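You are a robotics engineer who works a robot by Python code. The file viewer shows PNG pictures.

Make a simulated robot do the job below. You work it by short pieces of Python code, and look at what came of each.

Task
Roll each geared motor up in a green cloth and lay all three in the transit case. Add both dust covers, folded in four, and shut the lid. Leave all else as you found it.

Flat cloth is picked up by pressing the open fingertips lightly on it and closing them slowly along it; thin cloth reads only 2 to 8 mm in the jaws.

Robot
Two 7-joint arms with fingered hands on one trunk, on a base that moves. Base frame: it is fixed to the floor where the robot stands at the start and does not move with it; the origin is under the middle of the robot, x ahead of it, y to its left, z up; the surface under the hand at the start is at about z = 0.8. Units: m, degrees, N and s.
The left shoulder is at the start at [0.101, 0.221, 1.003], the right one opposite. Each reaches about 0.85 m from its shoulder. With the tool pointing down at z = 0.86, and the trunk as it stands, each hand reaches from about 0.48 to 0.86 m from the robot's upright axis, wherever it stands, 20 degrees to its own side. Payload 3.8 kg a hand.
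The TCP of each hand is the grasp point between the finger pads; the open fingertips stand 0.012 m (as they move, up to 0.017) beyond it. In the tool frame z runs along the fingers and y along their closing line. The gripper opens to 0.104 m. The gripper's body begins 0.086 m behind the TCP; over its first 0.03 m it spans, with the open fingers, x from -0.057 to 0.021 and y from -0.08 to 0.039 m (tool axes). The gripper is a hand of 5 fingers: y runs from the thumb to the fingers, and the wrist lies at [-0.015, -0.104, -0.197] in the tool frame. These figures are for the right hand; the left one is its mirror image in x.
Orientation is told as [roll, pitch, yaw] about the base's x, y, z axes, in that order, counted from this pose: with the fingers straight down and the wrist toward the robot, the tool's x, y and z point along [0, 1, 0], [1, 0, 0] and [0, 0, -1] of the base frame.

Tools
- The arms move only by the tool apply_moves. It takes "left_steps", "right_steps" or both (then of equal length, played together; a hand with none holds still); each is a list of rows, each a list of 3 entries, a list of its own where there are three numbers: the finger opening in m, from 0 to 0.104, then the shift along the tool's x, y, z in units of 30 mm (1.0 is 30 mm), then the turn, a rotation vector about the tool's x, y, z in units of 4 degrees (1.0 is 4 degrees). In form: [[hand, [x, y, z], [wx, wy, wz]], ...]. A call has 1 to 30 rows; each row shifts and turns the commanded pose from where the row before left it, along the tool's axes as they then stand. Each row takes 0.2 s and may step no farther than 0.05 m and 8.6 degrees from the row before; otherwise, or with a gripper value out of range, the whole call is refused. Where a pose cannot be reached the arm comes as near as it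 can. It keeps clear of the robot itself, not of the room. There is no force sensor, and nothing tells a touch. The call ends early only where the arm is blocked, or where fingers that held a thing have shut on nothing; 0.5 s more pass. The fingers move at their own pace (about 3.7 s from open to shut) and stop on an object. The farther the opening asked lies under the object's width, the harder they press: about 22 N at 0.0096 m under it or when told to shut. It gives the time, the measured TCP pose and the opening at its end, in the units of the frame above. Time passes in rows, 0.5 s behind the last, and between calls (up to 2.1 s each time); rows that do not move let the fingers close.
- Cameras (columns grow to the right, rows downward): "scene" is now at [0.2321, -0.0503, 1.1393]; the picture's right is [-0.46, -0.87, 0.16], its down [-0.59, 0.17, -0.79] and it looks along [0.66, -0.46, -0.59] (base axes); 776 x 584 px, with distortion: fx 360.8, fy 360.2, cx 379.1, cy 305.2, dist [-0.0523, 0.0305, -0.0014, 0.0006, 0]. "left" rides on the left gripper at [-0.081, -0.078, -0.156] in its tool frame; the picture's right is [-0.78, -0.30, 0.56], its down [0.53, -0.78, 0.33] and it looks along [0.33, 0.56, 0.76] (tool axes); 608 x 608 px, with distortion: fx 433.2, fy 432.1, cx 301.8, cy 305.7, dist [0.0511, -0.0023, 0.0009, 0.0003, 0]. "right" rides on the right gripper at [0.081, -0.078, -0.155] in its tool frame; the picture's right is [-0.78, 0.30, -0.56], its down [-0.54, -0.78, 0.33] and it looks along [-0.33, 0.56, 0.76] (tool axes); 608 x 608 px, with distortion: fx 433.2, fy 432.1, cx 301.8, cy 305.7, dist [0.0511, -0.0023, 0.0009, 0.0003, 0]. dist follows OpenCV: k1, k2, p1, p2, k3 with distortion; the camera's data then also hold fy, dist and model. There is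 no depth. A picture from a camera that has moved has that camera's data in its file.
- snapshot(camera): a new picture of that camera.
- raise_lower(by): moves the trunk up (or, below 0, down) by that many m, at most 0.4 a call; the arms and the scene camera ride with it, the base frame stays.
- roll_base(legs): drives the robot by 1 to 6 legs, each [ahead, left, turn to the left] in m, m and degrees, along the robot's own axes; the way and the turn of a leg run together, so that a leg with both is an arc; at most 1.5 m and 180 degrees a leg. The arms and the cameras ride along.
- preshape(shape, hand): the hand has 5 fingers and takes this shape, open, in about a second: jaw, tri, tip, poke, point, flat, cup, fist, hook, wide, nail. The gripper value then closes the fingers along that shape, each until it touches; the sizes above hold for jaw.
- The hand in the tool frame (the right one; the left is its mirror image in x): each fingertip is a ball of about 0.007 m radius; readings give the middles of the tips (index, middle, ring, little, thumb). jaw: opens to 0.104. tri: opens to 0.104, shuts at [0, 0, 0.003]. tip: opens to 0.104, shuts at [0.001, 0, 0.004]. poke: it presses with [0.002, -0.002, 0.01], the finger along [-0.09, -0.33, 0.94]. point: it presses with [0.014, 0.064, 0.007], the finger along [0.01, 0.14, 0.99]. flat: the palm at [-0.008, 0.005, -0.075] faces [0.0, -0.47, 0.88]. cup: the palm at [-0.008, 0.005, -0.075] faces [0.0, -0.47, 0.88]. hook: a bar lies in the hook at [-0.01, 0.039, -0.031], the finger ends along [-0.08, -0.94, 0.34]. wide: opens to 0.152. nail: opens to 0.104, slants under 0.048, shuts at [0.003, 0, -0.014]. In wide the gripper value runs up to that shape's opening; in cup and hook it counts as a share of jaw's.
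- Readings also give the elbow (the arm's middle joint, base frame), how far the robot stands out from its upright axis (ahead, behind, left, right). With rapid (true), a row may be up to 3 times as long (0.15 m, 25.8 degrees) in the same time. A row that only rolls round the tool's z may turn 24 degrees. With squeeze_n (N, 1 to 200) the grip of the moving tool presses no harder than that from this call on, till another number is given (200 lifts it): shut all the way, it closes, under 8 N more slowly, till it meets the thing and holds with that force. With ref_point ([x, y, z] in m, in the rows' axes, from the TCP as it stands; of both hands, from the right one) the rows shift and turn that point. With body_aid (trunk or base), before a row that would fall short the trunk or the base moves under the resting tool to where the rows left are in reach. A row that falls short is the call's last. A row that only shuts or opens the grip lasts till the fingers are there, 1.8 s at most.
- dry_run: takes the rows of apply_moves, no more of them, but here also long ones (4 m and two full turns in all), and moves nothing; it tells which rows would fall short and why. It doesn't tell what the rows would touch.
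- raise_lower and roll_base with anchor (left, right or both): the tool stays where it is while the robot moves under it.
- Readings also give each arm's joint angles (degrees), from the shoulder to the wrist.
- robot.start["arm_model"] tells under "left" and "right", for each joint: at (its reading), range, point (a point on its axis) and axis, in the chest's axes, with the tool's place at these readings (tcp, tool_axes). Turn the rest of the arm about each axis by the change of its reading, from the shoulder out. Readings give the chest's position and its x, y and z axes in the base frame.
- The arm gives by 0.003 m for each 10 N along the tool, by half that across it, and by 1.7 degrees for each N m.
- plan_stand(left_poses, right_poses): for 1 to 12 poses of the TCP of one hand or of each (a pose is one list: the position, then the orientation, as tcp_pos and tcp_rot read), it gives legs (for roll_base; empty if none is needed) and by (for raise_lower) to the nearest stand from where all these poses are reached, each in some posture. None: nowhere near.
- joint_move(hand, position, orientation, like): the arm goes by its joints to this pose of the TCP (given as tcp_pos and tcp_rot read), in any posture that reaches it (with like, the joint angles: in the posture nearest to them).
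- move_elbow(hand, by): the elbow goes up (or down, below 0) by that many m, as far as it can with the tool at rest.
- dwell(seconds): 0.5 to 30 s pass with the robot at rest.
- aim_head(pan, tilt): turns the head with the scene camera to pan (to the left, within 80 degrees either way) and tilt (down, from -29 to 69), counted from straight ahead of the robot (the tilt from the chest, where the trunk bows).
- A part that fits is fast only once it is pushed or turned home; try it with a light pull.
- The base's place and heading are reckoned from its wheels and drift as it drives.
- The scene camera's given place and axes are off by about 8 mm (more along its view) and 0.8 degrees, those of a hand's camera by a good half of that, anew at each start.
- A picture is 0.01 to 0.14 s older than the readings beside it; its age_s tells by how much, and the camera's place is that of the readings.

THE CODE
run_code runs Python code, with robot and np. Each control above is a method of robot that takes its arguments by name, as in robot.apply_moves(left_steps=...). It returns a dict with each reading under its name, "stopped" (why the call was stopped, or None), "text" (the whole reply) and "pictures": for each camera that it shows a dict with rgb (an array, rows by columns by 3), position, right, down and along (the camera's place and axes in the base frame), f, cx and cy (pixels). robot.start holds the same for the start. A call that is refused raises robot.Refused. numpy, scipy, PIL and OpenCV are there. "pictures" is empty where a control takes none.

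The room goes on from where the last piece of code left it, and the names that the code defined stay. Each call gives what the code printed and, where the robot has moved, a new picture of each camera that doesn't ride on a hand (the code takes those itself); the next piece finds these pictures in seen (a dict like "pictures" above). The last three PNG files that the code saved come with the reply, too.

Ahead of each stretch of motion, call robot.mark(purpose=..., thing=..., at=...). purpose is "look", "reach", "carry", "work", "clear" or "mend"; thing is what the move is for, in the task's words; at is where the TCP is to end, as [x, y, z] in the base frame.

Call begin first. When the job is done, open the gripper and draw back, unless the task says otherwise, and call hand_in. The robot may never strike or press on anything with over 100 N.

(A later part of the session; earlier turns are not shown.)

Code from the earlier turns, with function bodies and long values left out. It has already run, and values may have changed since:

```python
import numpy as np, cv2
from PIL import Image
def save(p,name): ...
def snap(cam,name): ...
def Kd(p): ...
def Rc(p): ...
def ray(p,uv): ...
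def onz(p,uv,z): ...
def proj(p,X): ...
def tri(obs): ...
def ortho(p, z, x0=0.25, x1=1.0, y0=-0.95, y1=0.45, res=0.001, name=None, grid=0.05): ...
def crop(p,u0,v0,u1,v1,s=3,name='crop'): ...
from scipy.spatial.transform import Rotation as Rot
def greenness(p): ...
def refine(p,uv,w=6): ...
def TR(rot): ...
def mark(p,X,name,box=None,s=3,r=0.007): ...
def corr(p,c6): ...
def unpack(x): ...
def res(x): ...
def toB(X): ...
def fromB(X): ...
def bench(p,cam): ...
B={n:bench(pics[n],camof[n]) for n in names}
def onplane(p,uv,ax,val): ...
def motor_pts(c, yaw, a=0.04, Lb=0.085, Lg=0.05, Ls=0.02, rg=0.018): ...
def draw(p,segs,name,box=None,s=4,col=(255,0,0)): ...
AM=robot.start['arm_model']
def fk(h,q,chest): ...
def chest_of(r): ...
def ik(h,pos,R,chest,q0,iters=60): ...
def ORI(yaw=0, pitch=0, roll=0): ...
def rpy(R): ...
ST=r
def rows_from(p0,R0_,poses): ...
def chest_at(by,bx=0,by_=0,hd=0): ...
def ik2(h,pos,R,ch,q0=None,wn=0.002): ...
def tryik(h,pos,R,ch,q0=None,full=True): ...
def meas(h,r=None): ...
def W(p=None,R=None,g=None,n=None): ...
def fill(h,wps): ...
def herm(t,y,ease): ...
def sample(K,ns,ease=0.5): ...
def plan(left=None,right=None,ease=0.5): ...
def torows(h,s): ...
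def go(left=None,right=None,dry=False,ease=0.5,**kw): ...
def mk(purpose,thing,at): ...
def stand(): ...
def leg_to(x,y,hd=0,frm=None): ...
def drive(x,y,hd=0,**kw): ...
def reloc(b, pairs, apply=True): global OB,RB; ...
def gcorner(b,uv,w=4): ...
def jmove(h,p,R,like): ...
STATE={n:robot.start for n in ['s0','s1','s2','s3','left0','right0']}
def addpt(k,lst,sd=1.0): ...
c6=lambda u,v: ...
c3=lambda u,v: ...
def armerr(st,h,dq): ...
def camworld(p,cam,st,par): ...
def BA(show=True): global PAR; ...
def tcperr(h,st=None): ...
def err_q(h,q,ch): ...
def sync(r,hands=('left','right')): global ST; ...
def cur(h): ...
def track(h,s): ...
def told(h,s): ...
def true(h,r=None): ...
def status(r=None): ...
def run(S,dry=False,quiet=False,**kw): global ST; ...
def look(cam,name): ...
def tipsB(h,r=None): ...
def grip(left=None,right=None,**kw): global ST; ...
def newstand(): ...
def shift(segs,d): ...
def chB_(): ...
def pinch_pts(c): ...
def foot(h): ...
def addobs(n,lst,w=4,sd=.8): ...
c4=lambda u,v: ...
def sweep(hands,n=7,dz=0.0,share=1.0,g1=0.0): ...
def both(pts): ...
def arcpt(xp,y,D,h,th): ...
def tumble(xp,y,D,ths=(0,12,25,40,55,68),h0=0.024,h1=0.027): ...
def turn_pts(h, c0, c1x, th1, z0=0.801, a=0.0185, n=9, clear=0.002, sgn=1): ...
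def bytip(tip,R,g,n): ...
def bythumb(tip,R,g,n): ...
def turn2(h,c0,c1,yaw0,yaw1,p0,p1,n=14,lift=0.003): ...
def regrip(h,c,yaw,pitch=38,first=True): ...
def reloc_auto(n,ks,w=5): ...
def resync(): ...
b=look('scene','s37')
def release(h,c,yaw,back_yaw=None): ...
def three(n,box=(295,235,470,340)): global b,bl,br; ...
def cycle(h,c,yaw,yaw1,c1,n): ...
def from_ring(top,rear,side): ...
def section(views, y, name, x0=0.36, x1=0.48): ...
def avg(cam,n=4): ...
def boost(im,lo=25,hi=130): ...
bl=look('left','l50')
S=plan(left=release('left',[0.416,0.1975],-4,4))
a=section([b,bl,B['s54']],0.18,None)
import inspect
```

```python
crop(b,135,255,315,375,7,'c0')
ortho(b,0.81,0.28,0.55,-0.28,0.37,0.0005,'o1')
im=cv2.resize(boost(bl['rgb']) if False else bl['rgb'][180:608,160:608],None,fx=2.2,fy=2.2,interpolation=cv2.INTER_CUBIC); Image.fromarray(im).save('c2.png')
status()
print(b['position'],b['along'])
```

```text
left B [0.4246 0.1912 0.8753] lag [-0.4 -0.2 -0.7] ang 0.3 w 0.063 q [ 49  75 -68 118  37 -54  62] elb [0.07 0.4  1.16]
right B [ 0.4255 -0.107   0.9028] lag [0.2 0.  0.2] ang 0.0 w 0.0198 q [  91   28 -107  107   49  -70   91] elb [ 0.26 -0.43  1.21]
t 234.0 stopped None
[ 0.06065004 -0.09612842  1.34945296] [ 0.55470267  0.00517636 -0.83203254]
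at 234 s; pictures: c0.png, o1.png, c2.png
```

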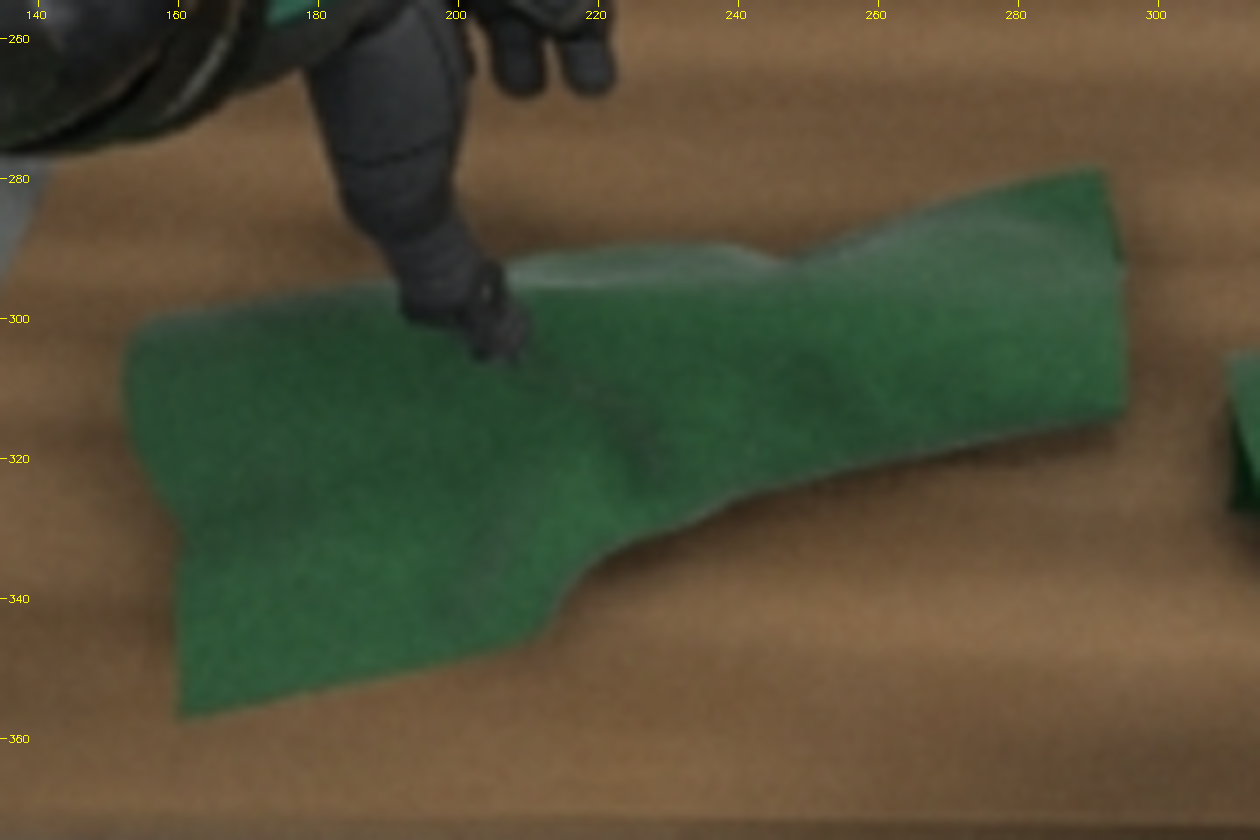

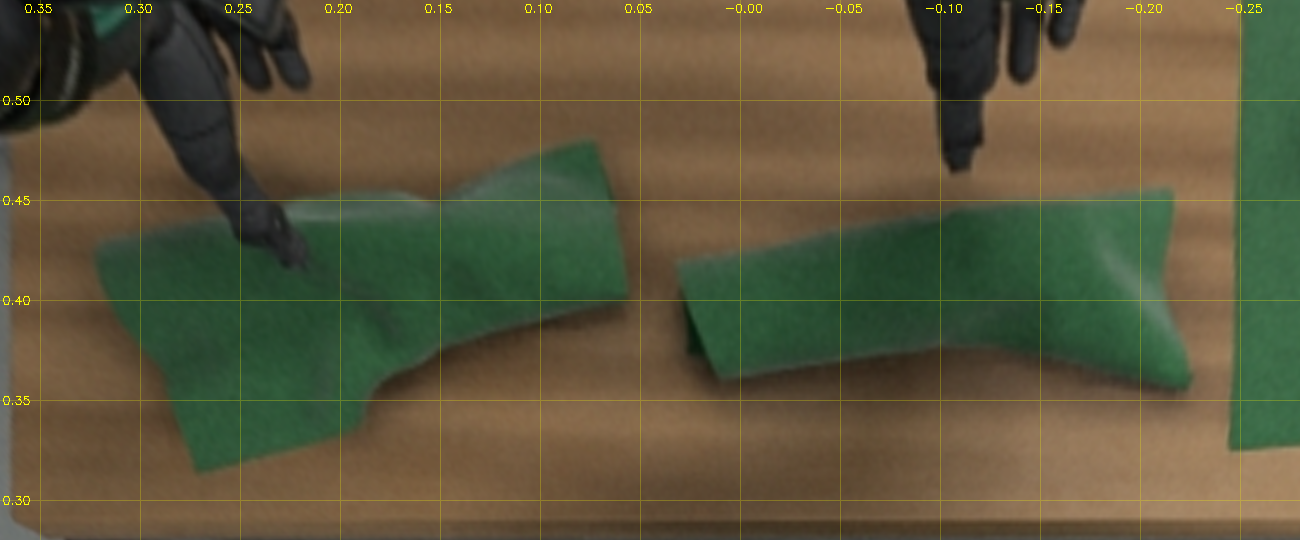

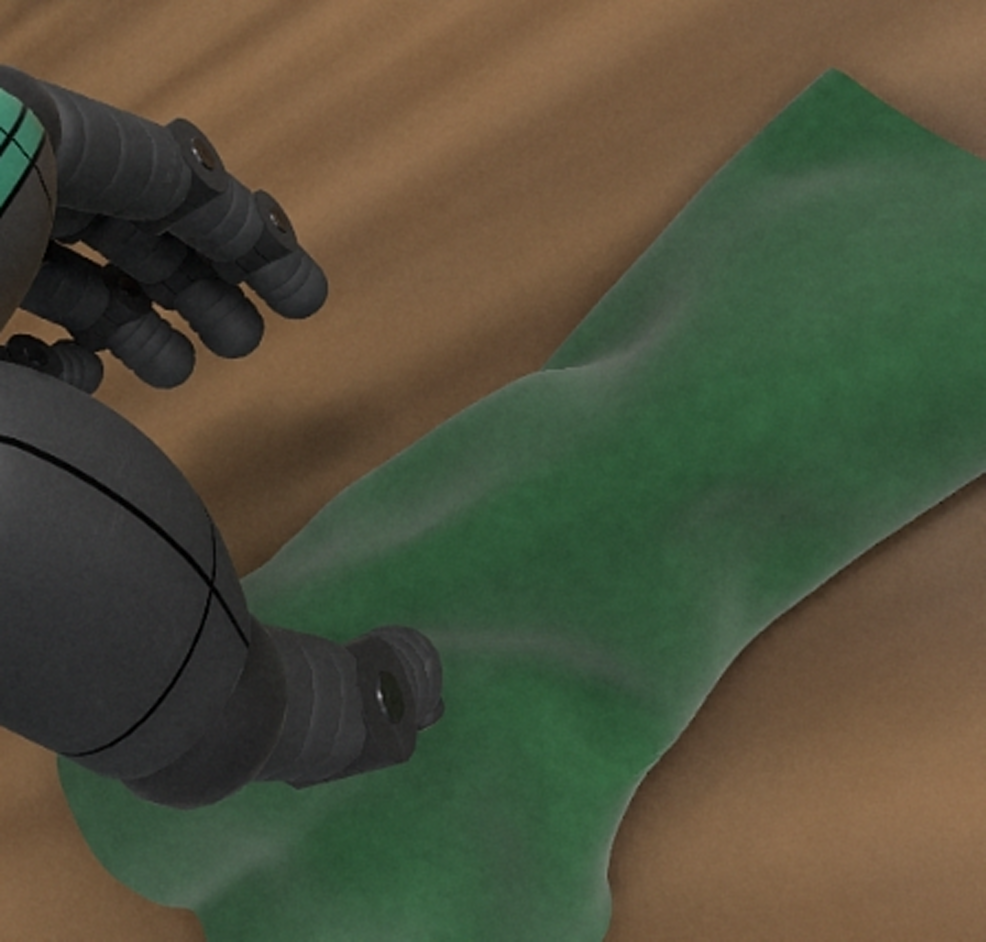

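```python
R00=np.array([[0,1,0],[1,0,0],[0,0,-1.]]).T
def OR2(yaw=0,pitch=0,roll=0):
    return Rot.from_euler('z',yaw,degrees=True).as_matrix()@Rot.from_euler('y',-pitch,degrees=True).as_matrix()@Rot.from_euler('x',roll,degrees=True).as_matrix()@R00
def pair(c,yaw,pitch,g=None,n=None,half=0.033,roll=28,off=(0,0),tilt=0):
    # c: point on the motor axis midway between the hands; off: TCP offset (forward, up) in the pitched frame
    Z=Rot.from_euler('z',yaw,degrees=True).as_matrix(); P=Z@Rot.from_euler('y',-pitch,degrees=True).as_matrix()
    gl,gr=(g if isinstance(g,tuple) else (g,g))
    return (W(np.array(c)+P@np.array([off[0],half,off[1]]),OR2(yaw,pitch,-roll),gl,n),W(np.array(c)+P@np.array([off[0],-half,off[1]]),OR2(yaw,pitch,roll),gr,n))
def pairs(L): return dict(left=[a for a,_ in L],right=[c for _,c in L])
ch=chB_()
for c,yaw,pit in [([0.403,-0.098,0.815],8,10),([0.403,-0.098,0.88],8,10),([0.42,-0.098,1.02],0,0),([0.55,-0.098,0.83],0,10),([0.59,-0.098,0.83],0,0),([0.59,-0.098,0.83],0,-20),([0.51,-0.098,0.83],0,-20),([0.43,-0.098,0.83],0,-30),([0.43,-0.098,0.83],0,-50),([0.40,-0.098,0.83],0,35),([0.6,-0.098,1.0],0,10)]:
    l,r=pair(c,yaw,pit)
    print(c,pit); print('  ',tryik('left',l['p'],l['R'],ch,ST['left_joint angles'])); print('  ',tryik('right',r['p'],r['R'],ch,ST['right_joint angles']))
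print(AM['left']['range'],AM['right']['range'])
S=plan(**pairs([pair([0.41,-0.098,0.895],8,8,0.075,10,half=0.04)]))
run(S,dry=True)
```

```text
[0.403, -0.098, 0.815] 10
   OK  m 30 q[ 21  41 -60 114  -9 -50  93] elb[0.08 0.3  1.  ]
   OK  m 35 q[ 38  48 -73 109   9 -32  84] elb[ 0.11 -0.52  1.05]
[0.403, -0.098, 0.88] 10
   OK  m 20 q[ 28  44 -60 124   0 -58  92] elb[0.1  0.31 1.03]
   OK  m 26 q[ 47  53 -75 118  17 -38  84] elb[ 0.13 -0.53  1.09]
[0.42, -0.098, 1.02] 0
   OK  m 19 q[ 65  51 -67 125  46 -64  83] elb[0.18 0.34 1.14]
   OK  m 19 q[ 69  52 -71 125  48 -62  84] elb[ 0.17 -0.53  1.15]
[0.55, -0.098, 0.83] 10
   OK  m 52 q[ 41  29 -58  83  24 -34  63] elb[0.17 0.25 1.03]
   OK  m 57 q[ 53  34 -76  83  23 -30  79] elb[ 0.19 -0.46  1.07]
[0.59, -0.098, 0.83] 0
   OK  m 46 q[ 53  23 -62  66  47 -38  49] elb[0.21 0.21 1.06]
   OK  m 48 q[ 59  25 -72  65  52 -34  53] elb[ 0.22 -0.41  1.08]
[0.59, -0.098, 0.83] -20
   OK  m 35 q[ 64  12 -64  42  71 -53  34] elb[0.25 0.16 1.1 ]
   OK  m 37 q[ 73  14 -88  41  93 -46  34] elb[ 0.26 -0.36  1.12]
[0.51, -0.098, 0.83] -20
   OK  m 52 q[ 56  29 -68  75  63 -54  55] elb[0.21 0.24 1.07]
   OK  m 54 q[ 67  31 -85  75  73 -46  58] elb[ 0.23 -0.44  1.11]
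[0.43, -0.098, 0.83] -30
   OK  m 54 q[ 54  36 -71  89  66 -61  63] elb[0.19 0.27 1.07]
   OK  m 55 q[ 57  36 -74  89  69 -59  63] elb[ 0.19 -0.47  1.08]
[0.43, -0.098, 0.83] -50
   OK  m 42 q[ 63  26 -76  67  88 -73  54] elb[0.23 0.23 1.09]
   OK  m 44 q[ 65  26 -80  67  92 -71  53] elb[ 0.23 -0.42  1.1 ]
[0.4, -0.098, 0.83] 35
   OK  m 33 q[ -3  32 -41 111 -51 -24  97] elb[-0.02  0.26  0.97]
   OK  m 33 q[ 41  48 -92 111 -52 -49 131] elb[ 0.12 -0.51  1.05]
[0.6, -0.098, 1.0] 10
   OK  m 54 q[ 61  31 -58  87  43 -50  58] elb[0.22 0.25 1.1 ]
   OK  m 58 q[ 78  36 -82  86  50 -40  70] elb[ 0.23 -0.47  1.16]
[[-66.0, 170.0], [-23.0, 147.0], [-147.0, 147.0], [2.0, 144.0], [-164.0, 164.0], [-115.0, 115.0], [-172.0, 172.0]] [[-66.0, 170.0], [-23.0, 147.0], [-147.0, 147.0], [2.0, 144.0], [-164.0, 164.0], [-115.0, 115.0], [-172.0, 172.0]]
10 rows: every row is in reach
at 234 s; pictures: scene
```

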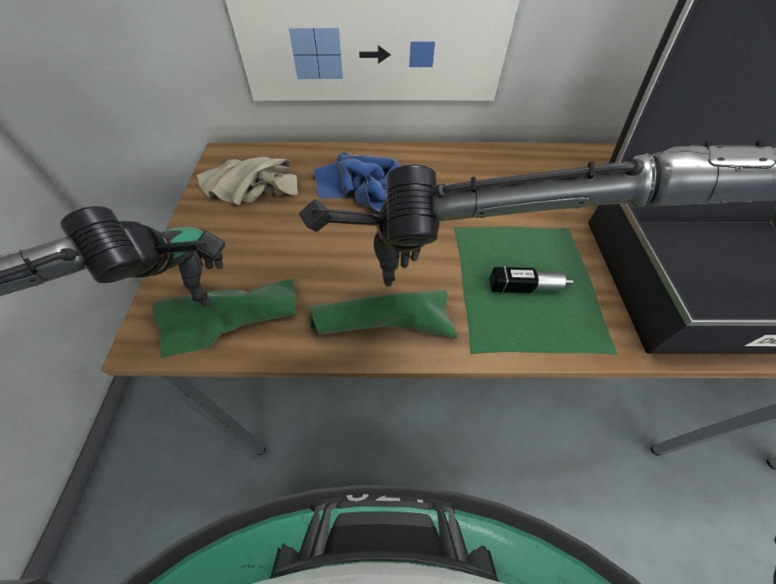

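```python
mk('reach','geared motor in green cloth',[0.403,-0.098,0.815])
l,r=pair([0.405,-0.098,0.882],8,8,0.074,6,half=0.036)
S=plan(left=[W([0.415,0.07,0.897],OR2(6,4,-16),0.07,6),l],right=[W([0.42,-0.13,0.90],OR2(4,2,20),0.05,6),r])
assert run(S,dry=True); run(S); three(201,(280,240,480,360))
```

```text
12 rows: every row is in reach
left B [ 0.3999 -0.0626  0.8816] lag [-0.1 -0.3 -0.3] ang 0.2 w 0.0739 q [ 40  49 -71 123   5 -58  99] elb [0.13 0.33 1.06]
right B [ 0.4095 -0.1328  0.8824] lag [-0.5  0.7  0.6] ang 0.2 w 0.0733 q [  75   53 -105  117   13  -33  104] elb [ 0.17 -0.53  1.16]
t 237.5 stopped None
at 238 s; pictures: scene, s201.png, c0.png, c1.png
```

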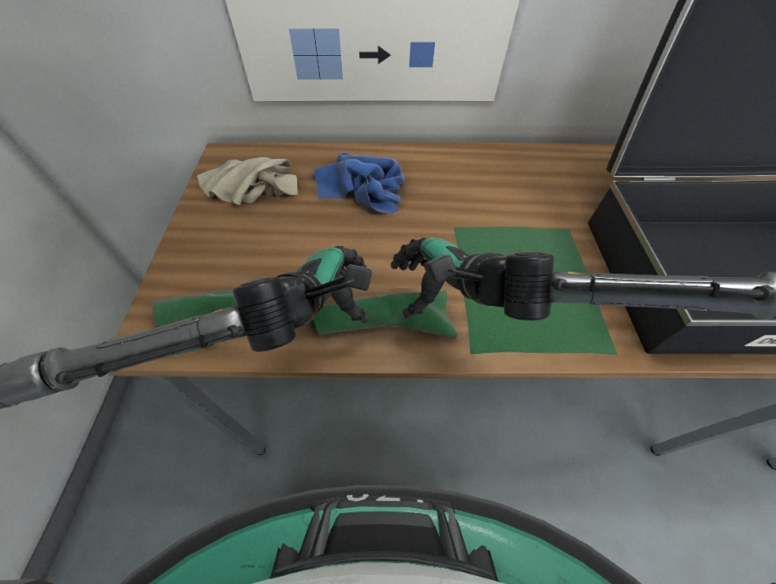

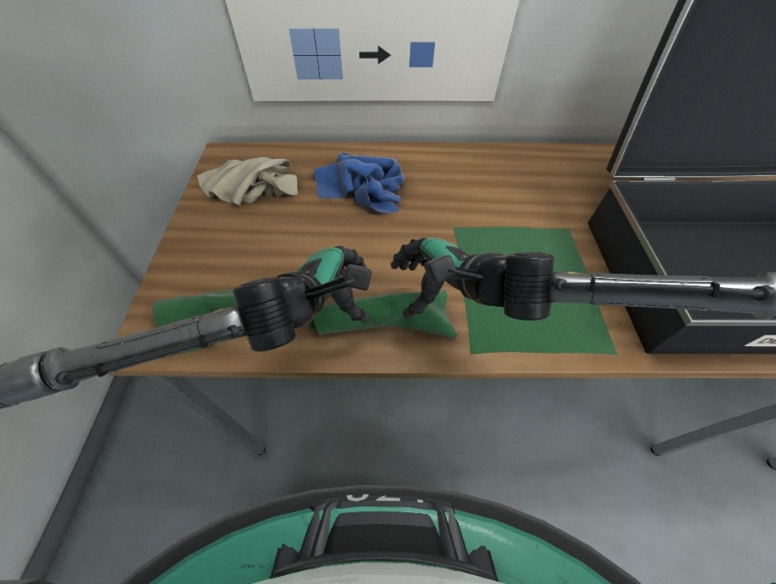

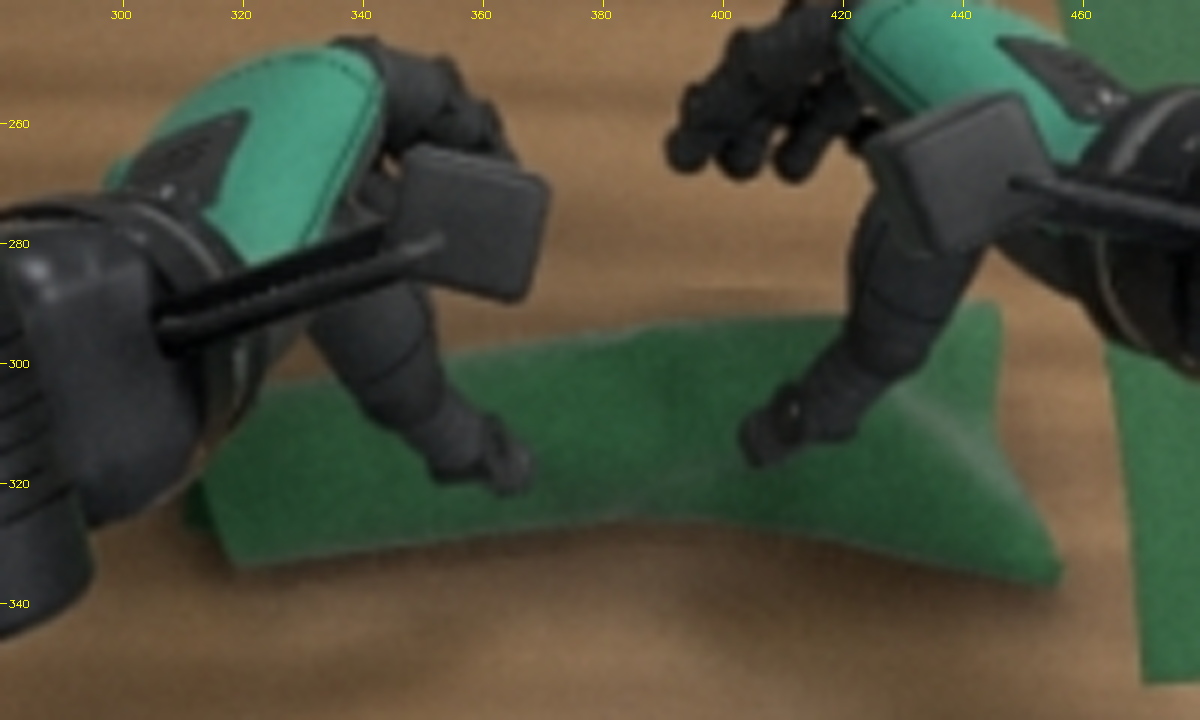

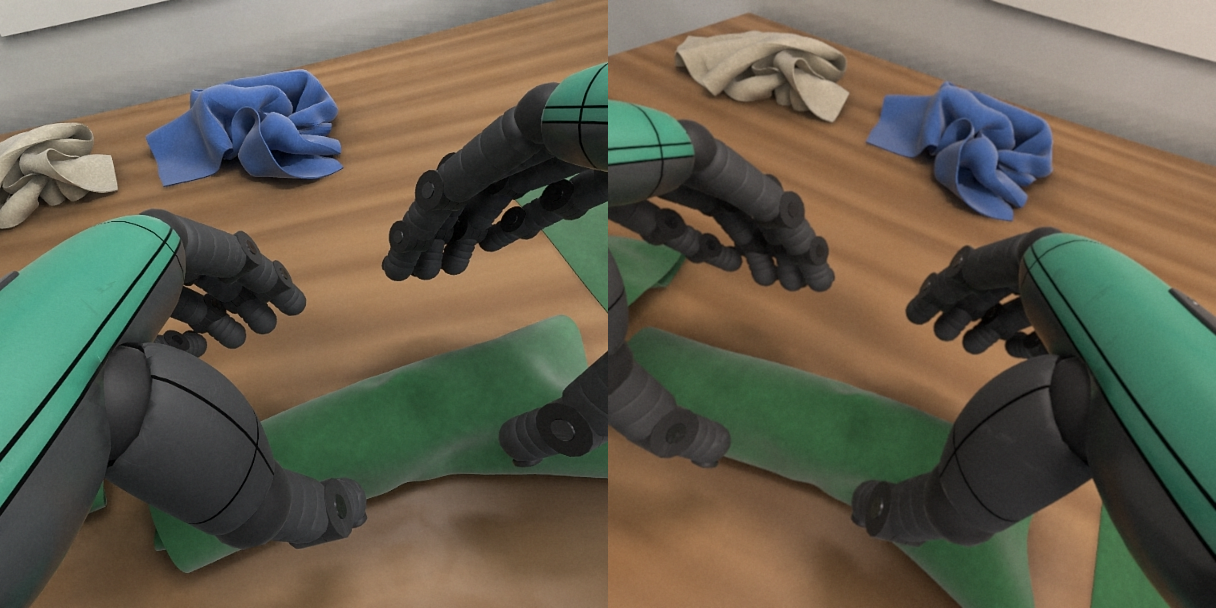

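```python
def avgcam(cam,name,n=10):
    q=look(cam,name); acc=q['rgb'].astype(np.float32)
    for i in range(n-1): acc+=robot.snapshot(camera=cam)['pictures'][cam]['rgb']
    q=dict(q); q['f32']=acc/n; q['rgb']=(acc/n).round().astype(np.uint8); return q
def warpf(p,img,X,Y,Z):
    uv=proj(p,np.c_[X.ravel(),Y.ravel(),np.broadcast_to(Z,X.shape).ravel()]).astype(np.float32)
    return cv2.remap(img,uv[:,0].reshape(X.shape),uv[:,1].reshape(X.shape),cv2.INTER_LINEAR)
def heightmap(p1,p2,x0,x1,y0,y1,z0=0.797,z1=0.865,res=0.0005,sig=5,mask=None,dz=0.001):
    xs=np.arange(x1,x0,-res); ys=np.arange(y1,y0,-res); Y,X=np.meshgrid(ys,xs); zs=np.arange(z0,z1,dz)
    def prep(p):
        g=np.log(p['f32'].sum(2)+5); hp=cv2.GaussianBlur(g,(0,0),0.8)-cv2.GaussianBlur(g,(0,0),3.5)
        hp=hp/np.sqrt(cv2.GaussianBlur(hp*hp,(0,0),4)+1e-6)
        f=p['f32']; m=((f[...,1]>f[...,0]*1.15)&(f[...,1]>f[...,2]*1.15)) if mask is None else mask(f)
        return hp.astype(np.float32),m.astype(np.float32)
    (a,ma),(c,mc)=prep(p1),prep(p2); C=[]; G=lambda v:cv2.GaussianBlur(v,(0,0),sig)
    for z in zs:
        A=warpf(p1,a,X,Y,z); Bm=warpf(p2,c,X,Y,z); M=warpf(p1,ma,X,Y,z)*warpf(p2,mc,X,Y,z)
        C.append(G(A*Bm*M)/np.sqrt((G(A*A*M)+0.1)*(G(Bm*Bm*M)+0.1))*(M>0.5))
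    C=np.array(C); return xs,ys,zs,C
def show_sections(xs,ys,zs,C,ylist,name='sec',s=3):
    ims=[]
    for y in ylist:
        j=int(np.argmin(abs(ys-y))); im=np.clip(C[::-1,::-1,max(0,j-4):j+5].mean(2),0,1)**1.5
        im=cv2.applyColorMap((im*255).astype(np.uint8),cv2.COLORMAP_INFERNO)[...,::-1]; res=abs(xs[1]-xs[0]); dz=zs[1]-zs[0]
        im=cv2.resize(im,(int(len(xs)*res*1000*s),int(len(zs)*dz*1000*s))).copy()
        for x in np.arange(np.ceil(xs[-1]/0.02)*0.02,xs[0],0.02):
            u=int((x-xs[-1])*1000*s); cv2.line(im,(u,0),(u,im.shape[0]),(60,90,120),1); cv2.putText(im,f'{x:.2f}',(u-14,im.shape[0]-2),0,0.35,(255,255,255),1)
        for z in np.arange(0.80,zs[-1],0.02):
            v=int((zs[-1]-z)*1000*s); cv2.line(im,(0,v),(im.shape[1],v),(60,90,120),1); cv2.putText(im,f'{z:.2f}',(0,v),0,0.35,(255,255,255),1)
        cv2.putText(im,f'y={y:.3f}',(im.shape[1]-90,14),0,0.5,(0,255,255),1); ims.append(im)
    while len(ims)%3: ims.append(ims[0]*0)
    Image.fromarray(np.vstack([np.hstack(ims[i:i+3]) for i in range(0,len(ims),3)])).save(name+'.png')
pl=avgcam('left','l202'); pr=avgcam('right','r202')
xs,ys,zs,C=heightmap(pl,pr,0.34,0.47,-0.2,0.0)
show_sections(xs,ys,zs,C,[-0.04,-0.055,-0.07,-0.085,-0.10,-0.115,-0.13,-0.145,-0.16])
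H=zs[C.argmax(0)]; q=C.max(0)
im=cv2.applyColorMap(np.clip((H-0.8)/0.06*255,0,255).astype(np.uint8),cv2.COLORMAP_JET)[...,::-1]*(q>0.45)[...,None]
Image.fromarray(cv2.resize(im.astype(np.uint8),None,fx=2.5,fy=2.5)).save('h.png')
```

```text
at 238 s; pictures: r202.png, sec.png, h.png
```

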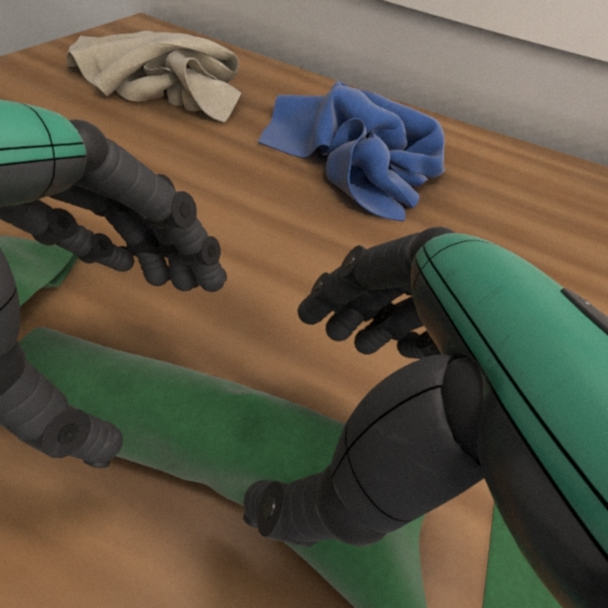

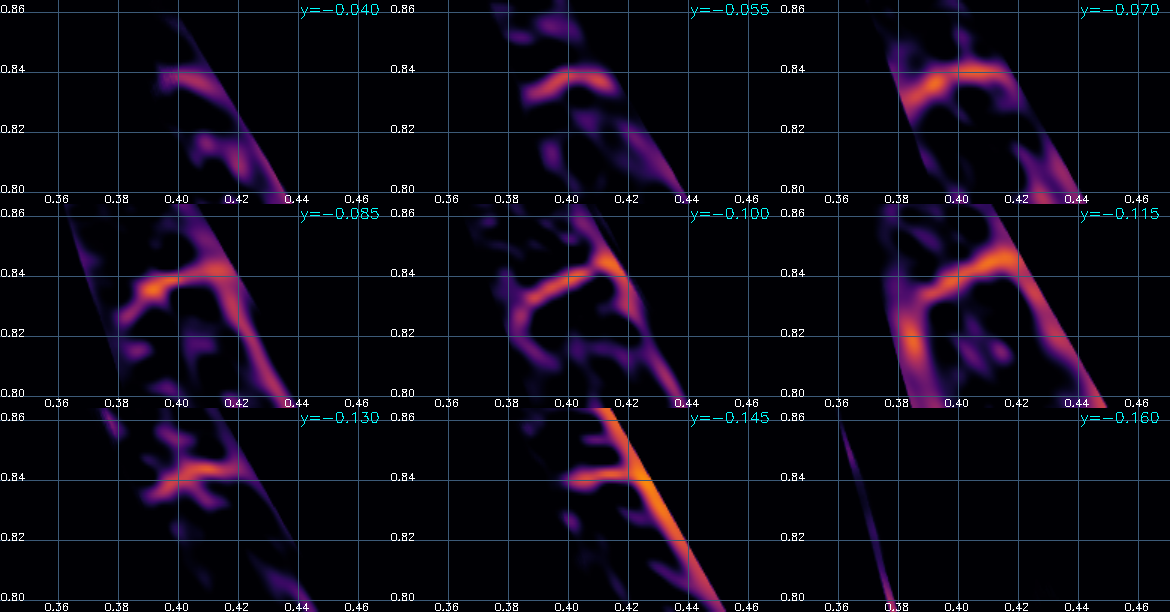

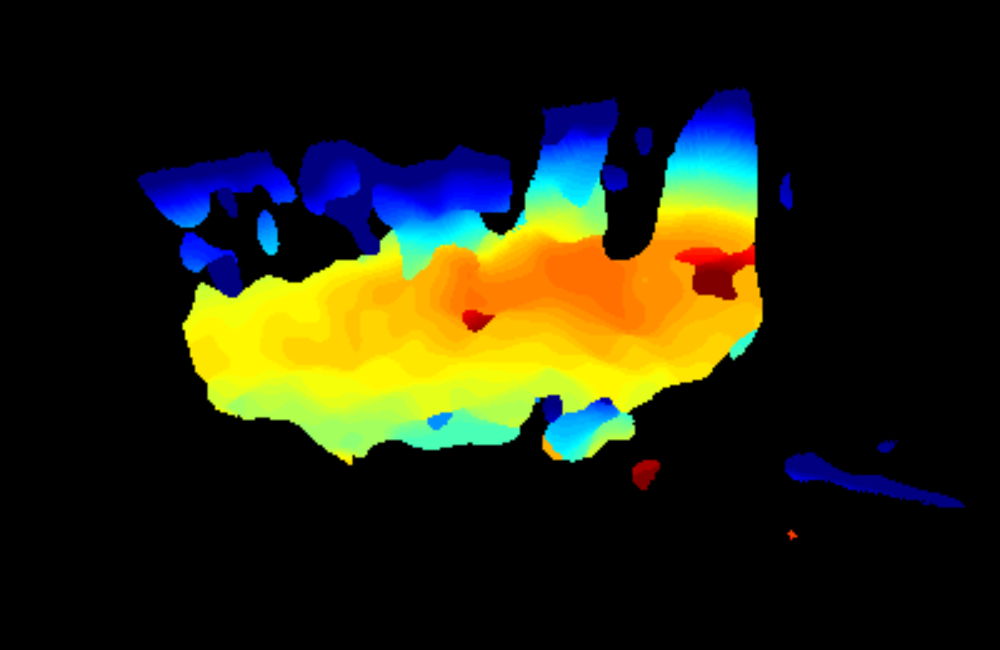

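```python
print(np.array(ST['left_fingertips'])); print(np.array(ST['right_fingertips']))
TIPS={}
for nm,st in STATE.items():
    for h in ('left','right'):
        if h+'_fingertips' in st:
            t=np.array(st[h+'_fingertips']).copy()
            if h=='left': t[:,0]*=-1
            TIPS[round(st[h+'_width'],3)]=t
for w in sorted(TIPS): print(w,TIPS[w].round(4).tolist())
```

```text
[[-0.0074  0.0439  0.0041]
 [ 0.0115  0.0441  0.0037]
 [ 0.0274  0.0443 -0.0008]
 [ 0.0421  0.0432 -0.0118]
 [-0.0001 -0.0453  0.0028]]
[[ 0.006   0.0426  0.0045]
 [-0.0113  0.0436  0.0034]
 [-0.0266  0.0436  0.0009]
 [-0.0416  0.0461 -0.0143]
 [ 0.0002 -0.0447  0.0024]]
0.0 [[0.0074, 0.0041, 0.0033], [-0.012, 0.0013, 0.0031], [-0.0274, 0.003, 0.0001], [-0.0431, 0.0065, -0.0109], [-0.0002, -0.0036, 0.002]]
0.001 [[0.0015, 0.0121, 0.0049], [-0.0117, 0.0038, 0.0034], [-0.027, 0.0023, 0.001], [-0.042, 0.0043, -0.0115], [-0.0002, -0.0006, -0.0001]]
0.004 [[0.0038, 0.0126, 0.0052], [-0.0113, 0.0068, 0.0015], [-0.0276, 0.0022, 0.0001], [-0.0428, 0.0048, -0.0118], [-0.0003, -0.0006, -0.0013]]
0.005 [[0.0064, 0.0088, 0.0039], [-0.0114, 0.0091, 0.004], [-0.0283, 0.0098, -0.0012], [-0.0426, 0.0115, -0.0118], [-0.0001, -0.0088, 0.0031]]
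0.006 [[0.0064, 0.0088, 0.0039], [-0.0114, 0.0091, 0.004], [-0.0283, 0.0098, -0.0012], [-0.0426, 0.0115, -0.0118], [-0.0001, -0.0096, 0.0018]]
0.017 [[0.0059, 0.0158, 0.0043], [-0.0114, 0.0161, 0.0035], [-0.0267, 0.018, 0.0001], [-0.0417, 0.0171, -0.0116], [-0.0006, -0.0157, 0.0024]]
0.02 [[0.0062, 0.0164, 0.0042], [-0.0103, 0.0169, 0.0045], [-0.0264, 0.0166, -0.0004], [-0.0421, 0.0194, -0.012], [-0.0002, -0.0181, 0.0034]]
0.022 [[0.0058, 0.018, 0.0039], [-0.0115, 0.0181, 0.0044], [-0.0281, 0.0179, -0.0001], [-0.0427, 0.0211, -0.0126], [-0.0001, -0.0188, 0.0031]]
0.023 [[0.0064, 0.0182, 0.0041], [-0.0108, 0.0178, 0.0038], [-0.0273, 0.0188, 0.0005], [-0.0418, 0.0209, -0.0117], [0.001, -0.0181, 0.0028]]
0.024 [[0.0048, 0.0218, 0.0048], [-0.0121, 0.0188, 0.0042], [-0.0277, 0.0152, -0.0007], [-0.0432, 0.0121, -0.0113], [0.0039, -0.03, 0.0038]]
0.025 [[0.0067, 0.0211, 0.0052], [-0.0108, 0.0186, 0.0051], [-0.0273, 0.0141, 0.0007], [-0.0432, 0.0121, -0.0113], [0.0038, -0.0309, 0.0042]]
0.026 [[0.0066, 0.023, 0.0044], [-0.0115, 0.02, 0.0053], [-0.028, 0.0189, 0.0002], [-0.0431, 0.014, -0.0123], [0.0037, -0.029, 0.0042]]
0.027 [[0.0053, 0.0229, 0.0048], [-0.012, 0.0201, 0.0038], [-0.0291, 0.0166, 0.0012], [-0.0425, 0.0131, -0.012], [0.0013, -0.0302, 0.0023]]
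0.028 [[0.0062, 0.0271, 0.0045], [-0.0113, 0.0246, 0.0052], [-0.0271, 0.0207, -0.0003], [-0.0426, 0.0169, -0.0112], [0.0035, -0.0233, 0.0028]]
0.029 [[0.0056, 0.026, 0.0049], [-0.0123, 0.0238, 0.0052], [-0.0274, 0.0198, 0.0001], [-0.0424, 0.0187, -0.0127], [0.0041, -0.025, 0.004]]
0.03 [[0.0055, 0.0223, 0.0046], [-0.011, 0.0224, 0.0047], [-0.0272, 0.0218, 0.0002], [-0.0425, 0.025, -0.0111], [-0.0004, -0.0229, 0.0036]]
0.031 [[0.0049, 0.0276, 0.0046], [-0.011, 0.0246, 0.0041], [-0.0277, 0.0224, -0.0002], [-0.0433, 0.0205, -0.0114], [0.003, -0.0248, 0.0033]]
0.032 [[0.006, 0.0283, 0.0053], [-0.0108, 0.0274, 0.0055], [-0.0283, 0.024, -0.0001], [-0.0433, 0.0205, -0.0114], [0.002, -0.0248, 0.0032]]
0.033 [[0.0059, 0.0272, 0.0043], [-0.0106, 0.0258, 0.0044], [-0.0275, 0.0236, -0.0003], [-0.0425, 0.0218, -0.0124], [0.0032, -0.0254, 0.0027]]
0.034 [[0.0068, 0.0279, 0.0042], [-0.0108, 0.0273, 0.0042], [-0.0286, 0.024, 0.0004], [-0.0423, 0.022, -0.0121], [0.0015, -0.0236, 0.0029]]
0.035 [[0.0058, 0.0279, 0.0041], [-0.0113, 0.0261, 0.0038], [-0.0278, 0.0238, 0.0003], [-0.0418, 0.0236, -0.0121], [0.0007, -0.0241, 0.0043]]
0.038 [[0.0055, 0.026, 0.0038], [-0.0118, 0.0267, 0.0038], [-0.0283, 0.027, 0.0], [-0.0428, 0.0299, -0.0109], [0.0002, -0.0278, 0.0031]]
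0.041 [[0.006, 0.0292, 0.0045], [-0.0114, 0.0287, 0.0033], [-0.0285, 0.0259, 0.0004], [-0.0428, 0.0243, -0.012], [0.0014, -0.0239, 0.0015]]
0.055 [[0.0058, 0.0343, 0.004], [-0.011, 0.0337, 0.004], [-0.0268, 0.0351, 0.0001], [-0.0434, 0.0385, -0.0119], [-0.0002, -0.0358, 0.0033]]
0.061 [[0.0061, 0.0386, 0.0038], [-0.0106, 0.0377, 0.0037], [-0.028, 0.0394, 0.0011], [-0.0424, 0.0406, -0.0119], [-0.0001, -0.0392, 0.0029]]
0.062 [[0.0059, 0.0385, 0.0039], [-0.0109, 0.0387, 0.0039], [-0.0284, 0.0384, -0.0004], [-0.043, 0.0402, -0.0126], [0.0004, -0.0394, 0.0029]]
0.063 [[0.0051, 0.039, 0.0041], [-0.0115, 0.0389, 0.0033], [-0.029, 0.0386, -0.0005], [-0.0429, 0.0412, -0.0115], [0.0008, -0.0403, 0.0025]]
0.064 [[0.0056, 0.0378, 0.0039], [-0.0106, 0.0389, 0.0039], [-0.0282, 0.0387, 0.0005], [-0.0418, 0.0413, -0.0133], [0.0005, -0.0397, 0.0038]]
0.065 [[0.0063, 0.039, 0.0039], [-0.0105, 0.0393, 0.0043], [-0.0278, 0.0399, 0.0003], [-0.0429, 0.0416, -0.0119], [-0.0003, -0.0402, 0.0024]]
0.068 [[0.0065, 0.0393, 0.0039], [-0.0107, 0.0399, 0.0037], [-0.0267, 0.0405, 0.0013], [-0.0421, 0.0406, -0.0126], [-0.0001, -0.0411, 0.0035]]
0.073 [[0.006, 0.0426, 0.0045], [-0.0113, 0.0436, 0.0034], [-0.0266, 0.0436, 0.0009], [-0.0416, 0.0461, -0.0143], [0.0002, -0.0447, 0.0024]]
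0.074 [[0.0074, 0.0439, 0.0041], [-0.0115, 0.0441, 0.0037], [-0.0274, 0.0443, -0.0008], [-0.0421, 0.0432, -0.0118], [0.0001, -0.0453, 0.0028]]
0.104 [[0.006, 0.0583, 0.0022], [-0.0115, 0.0592, 0.0038], [-0.0281, 0.0603, 0.0011], [-0.0437, 0.0573, -0.0183], [-0.0004, -0.0589, 0.0019]]
at 238 s; pictures: none, as the robot has not moved
```

```python
def tipmodel(h,p,R,g):
    t=np.array([[0.006,g/2+0.007,0.004],[-0.011,g/2+0.007,0.004],[-0.028,g/2+0.007,0],[-0.043,g/2+0.009,-0.012],[0,-(g/2+0.0078),0.003]])
    if h=='left': t[:,0]*=-1
    return np.array(p)+t@R.T
cB=np.array([0.4075,-0.097,0.8158])
L=[pair(cB+[-0.001,0,0.028],7,10,0.074,3),pair(cB+[0,0,0.0035],7,12,0.066,3),pair(cB+[0,0,0.0015],7,12,0.05,3),pair(cB,7,12,0.036,3)]
for l,r in L: print(tipmodel('left',l['p'],l['R'],l['g'])[:,2].round(4))
S=plan(**pairs(L)); assert run(S,dry=True); run(S)
grip(left=0.015,right=0.018)
print(tipsB('left').round(4)); print(tipsB('right').round(4)); three(203,(280,240,480,360))
```

```text
[0.8507 0.8429 0.8385 0.8423 0.8334]
[0.8269 0.8191 0.8148 0.8186 0.8082]
[0.8233 0.8154 0.8111 0.815  0.8079]
[0.8203 0.8125 0.8081 0.812  0.8078]
12 rows: every row is in reach
left B [ 0.4037 -0.0639  0.8168] lag [0.2 0.3 1.2] ang 0.4 w 0.035 q [ 34  45 -73 114 -10 -49 104] elb [0.11 0.31 1.04]
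right B [ 0.4113 -0.1295  0.8175] lag [-0.2  0.1  1.9] ang 0.3 w 0.0383 q [  60   49 -100  108   -8  -31  114] elb [ 0.16 -0.52  1.11]
t 241.8 stopped None
left B [ 0.4038 -0.0636  0.8169] lag [0.3 0.6 1.3] ang 0.7 w 0.0304 q [ 34  45 -73 114 -10 -49 104] elb [0.11 0.31 1.04]
right B [ 0.4111 -0.1295  0.8177] lag [-0.4  0.1  2.1] ang 0.2 w 0.034 q [  60   49 -100  109   -8  -32  114] elb [ 0.16 -0.52  1.11]
t 243.0 stopped None
[[ 0.4307 -0.0672  0.8221]
 [ 0.4288 -0.0529  0.8135]
 [ 0.4262 -0.0367  0.8084]
 [ 0.4205 -0.0174  0.8131]
 [ 0.3861 -0.0667  0.8113]]
[[ 0.4372 -0.1201  0.8224]
 [ 0.4385 -0.1339  0.8154]
 [ 0.4405 -0.1503  0.8087]
 [ 0.4407 -0.1699  0.8134]
 [ 0.3874 -0.1297  0.8101]]
at 244 s; pictures: scene, s203.png, c0.png, c1.png
```

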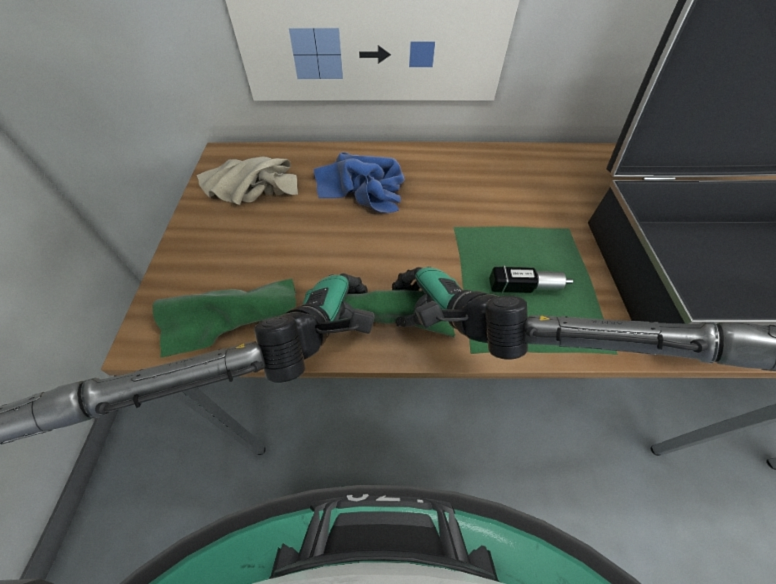

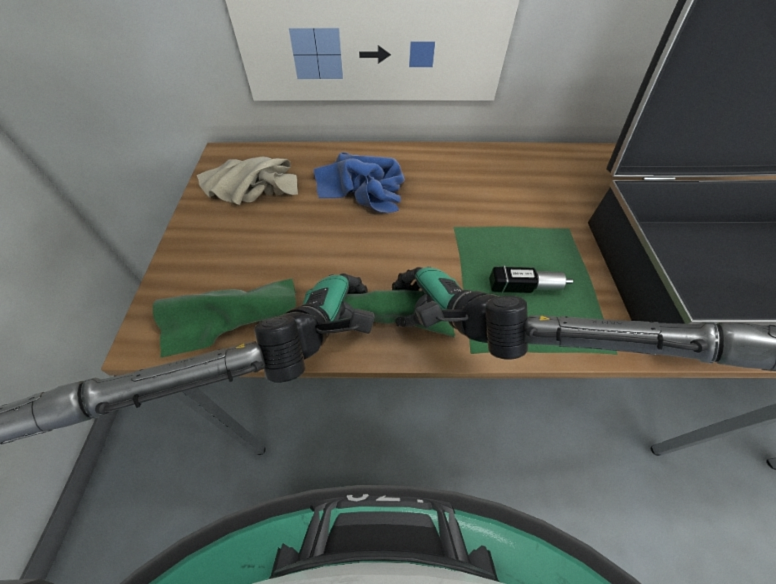

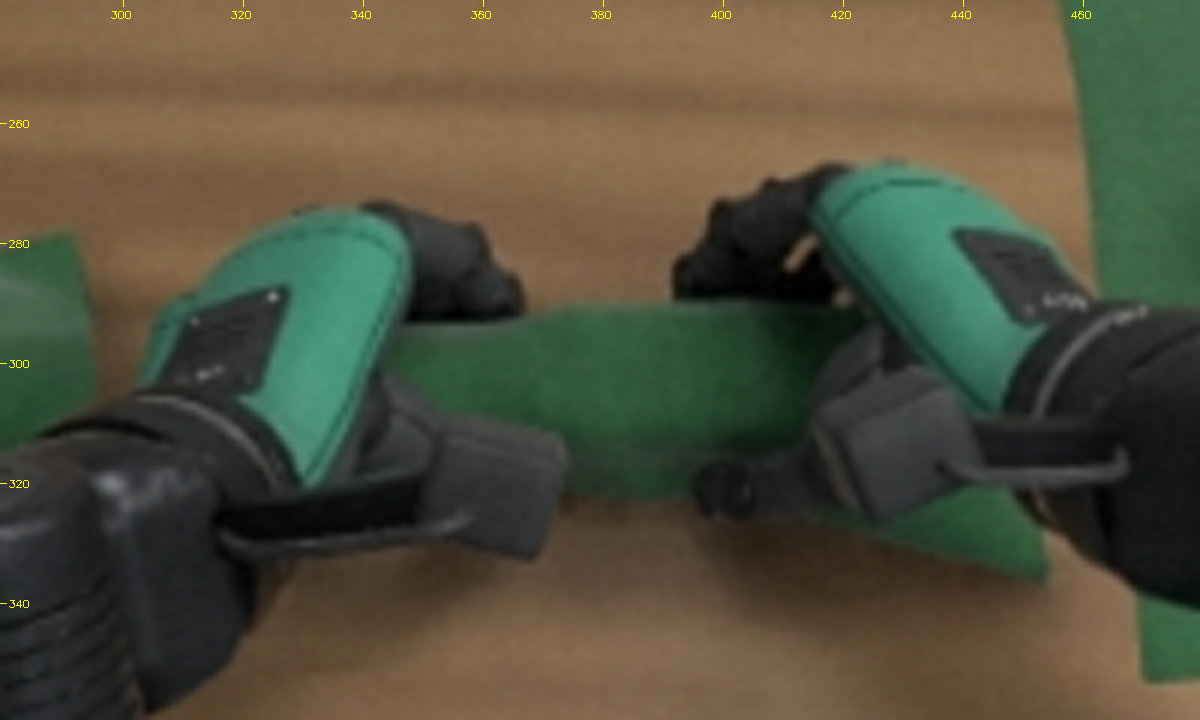

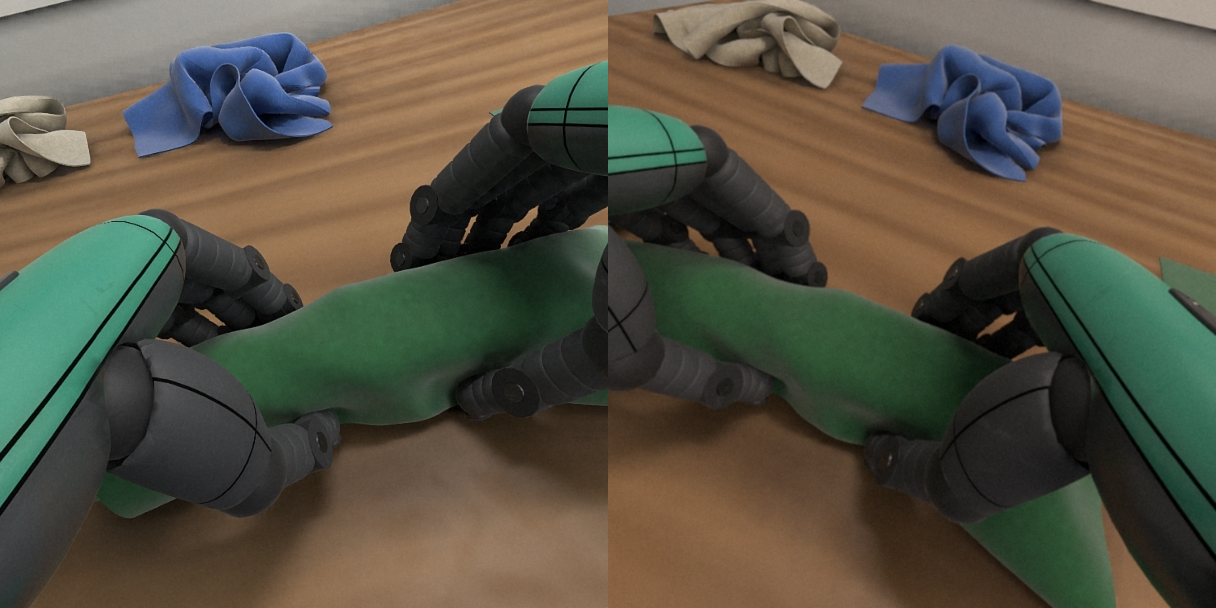

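```python
mk('carry','geared motor in green cloth',[0.45,-0.097,1.0])
S=plan(**pairs([pair(cB+[0,0,0.022],7,12,None,5)]),ease=1); run(S)
print(tipsB('left').round(4)); print(tipsB('right').round(4)); three(204,(280,240,480,360))
```

```text
left B [ 0.4039 -0.0645  0.8363] lag [ 0.3 -0.4 -1.3] ang 0.4 w 0.0251 q [ 35  46 -72 117  -7 -51 102] elb [0.11 0.32 1.04]
right B [ 0.4118 -0.1289  0.838 ] lag [0.3 0.6 0.3] ang 0.2 w 0.0317 q [  63   51 -100  112   -4  -33  112] elb [ 0.16 -0.53  1.12]
t 245.1 stopped None
[[ 0.4294 -0.0687  0.8407]
 [ 0.4212 -0.0539  0.8328]
 [ 0.4191 -0.0393  0.827 ]
 [ 0.4179 -0.0203  0.8309]
 [ 0.3924 -0.0655  0.8316]]
[[ 0.4362 -0.1191  0.8422]
 [ 0.4386 -0.1341  0.8335]
 [ 0.4397 -0.1503  0.8292]
 [ 0.4385 -0.1694  0.8323]
 [ 0.3863 -0.1293  0.8309]]
at 245 s; pictures: scene, s204.png, c0.png, c1.png
```

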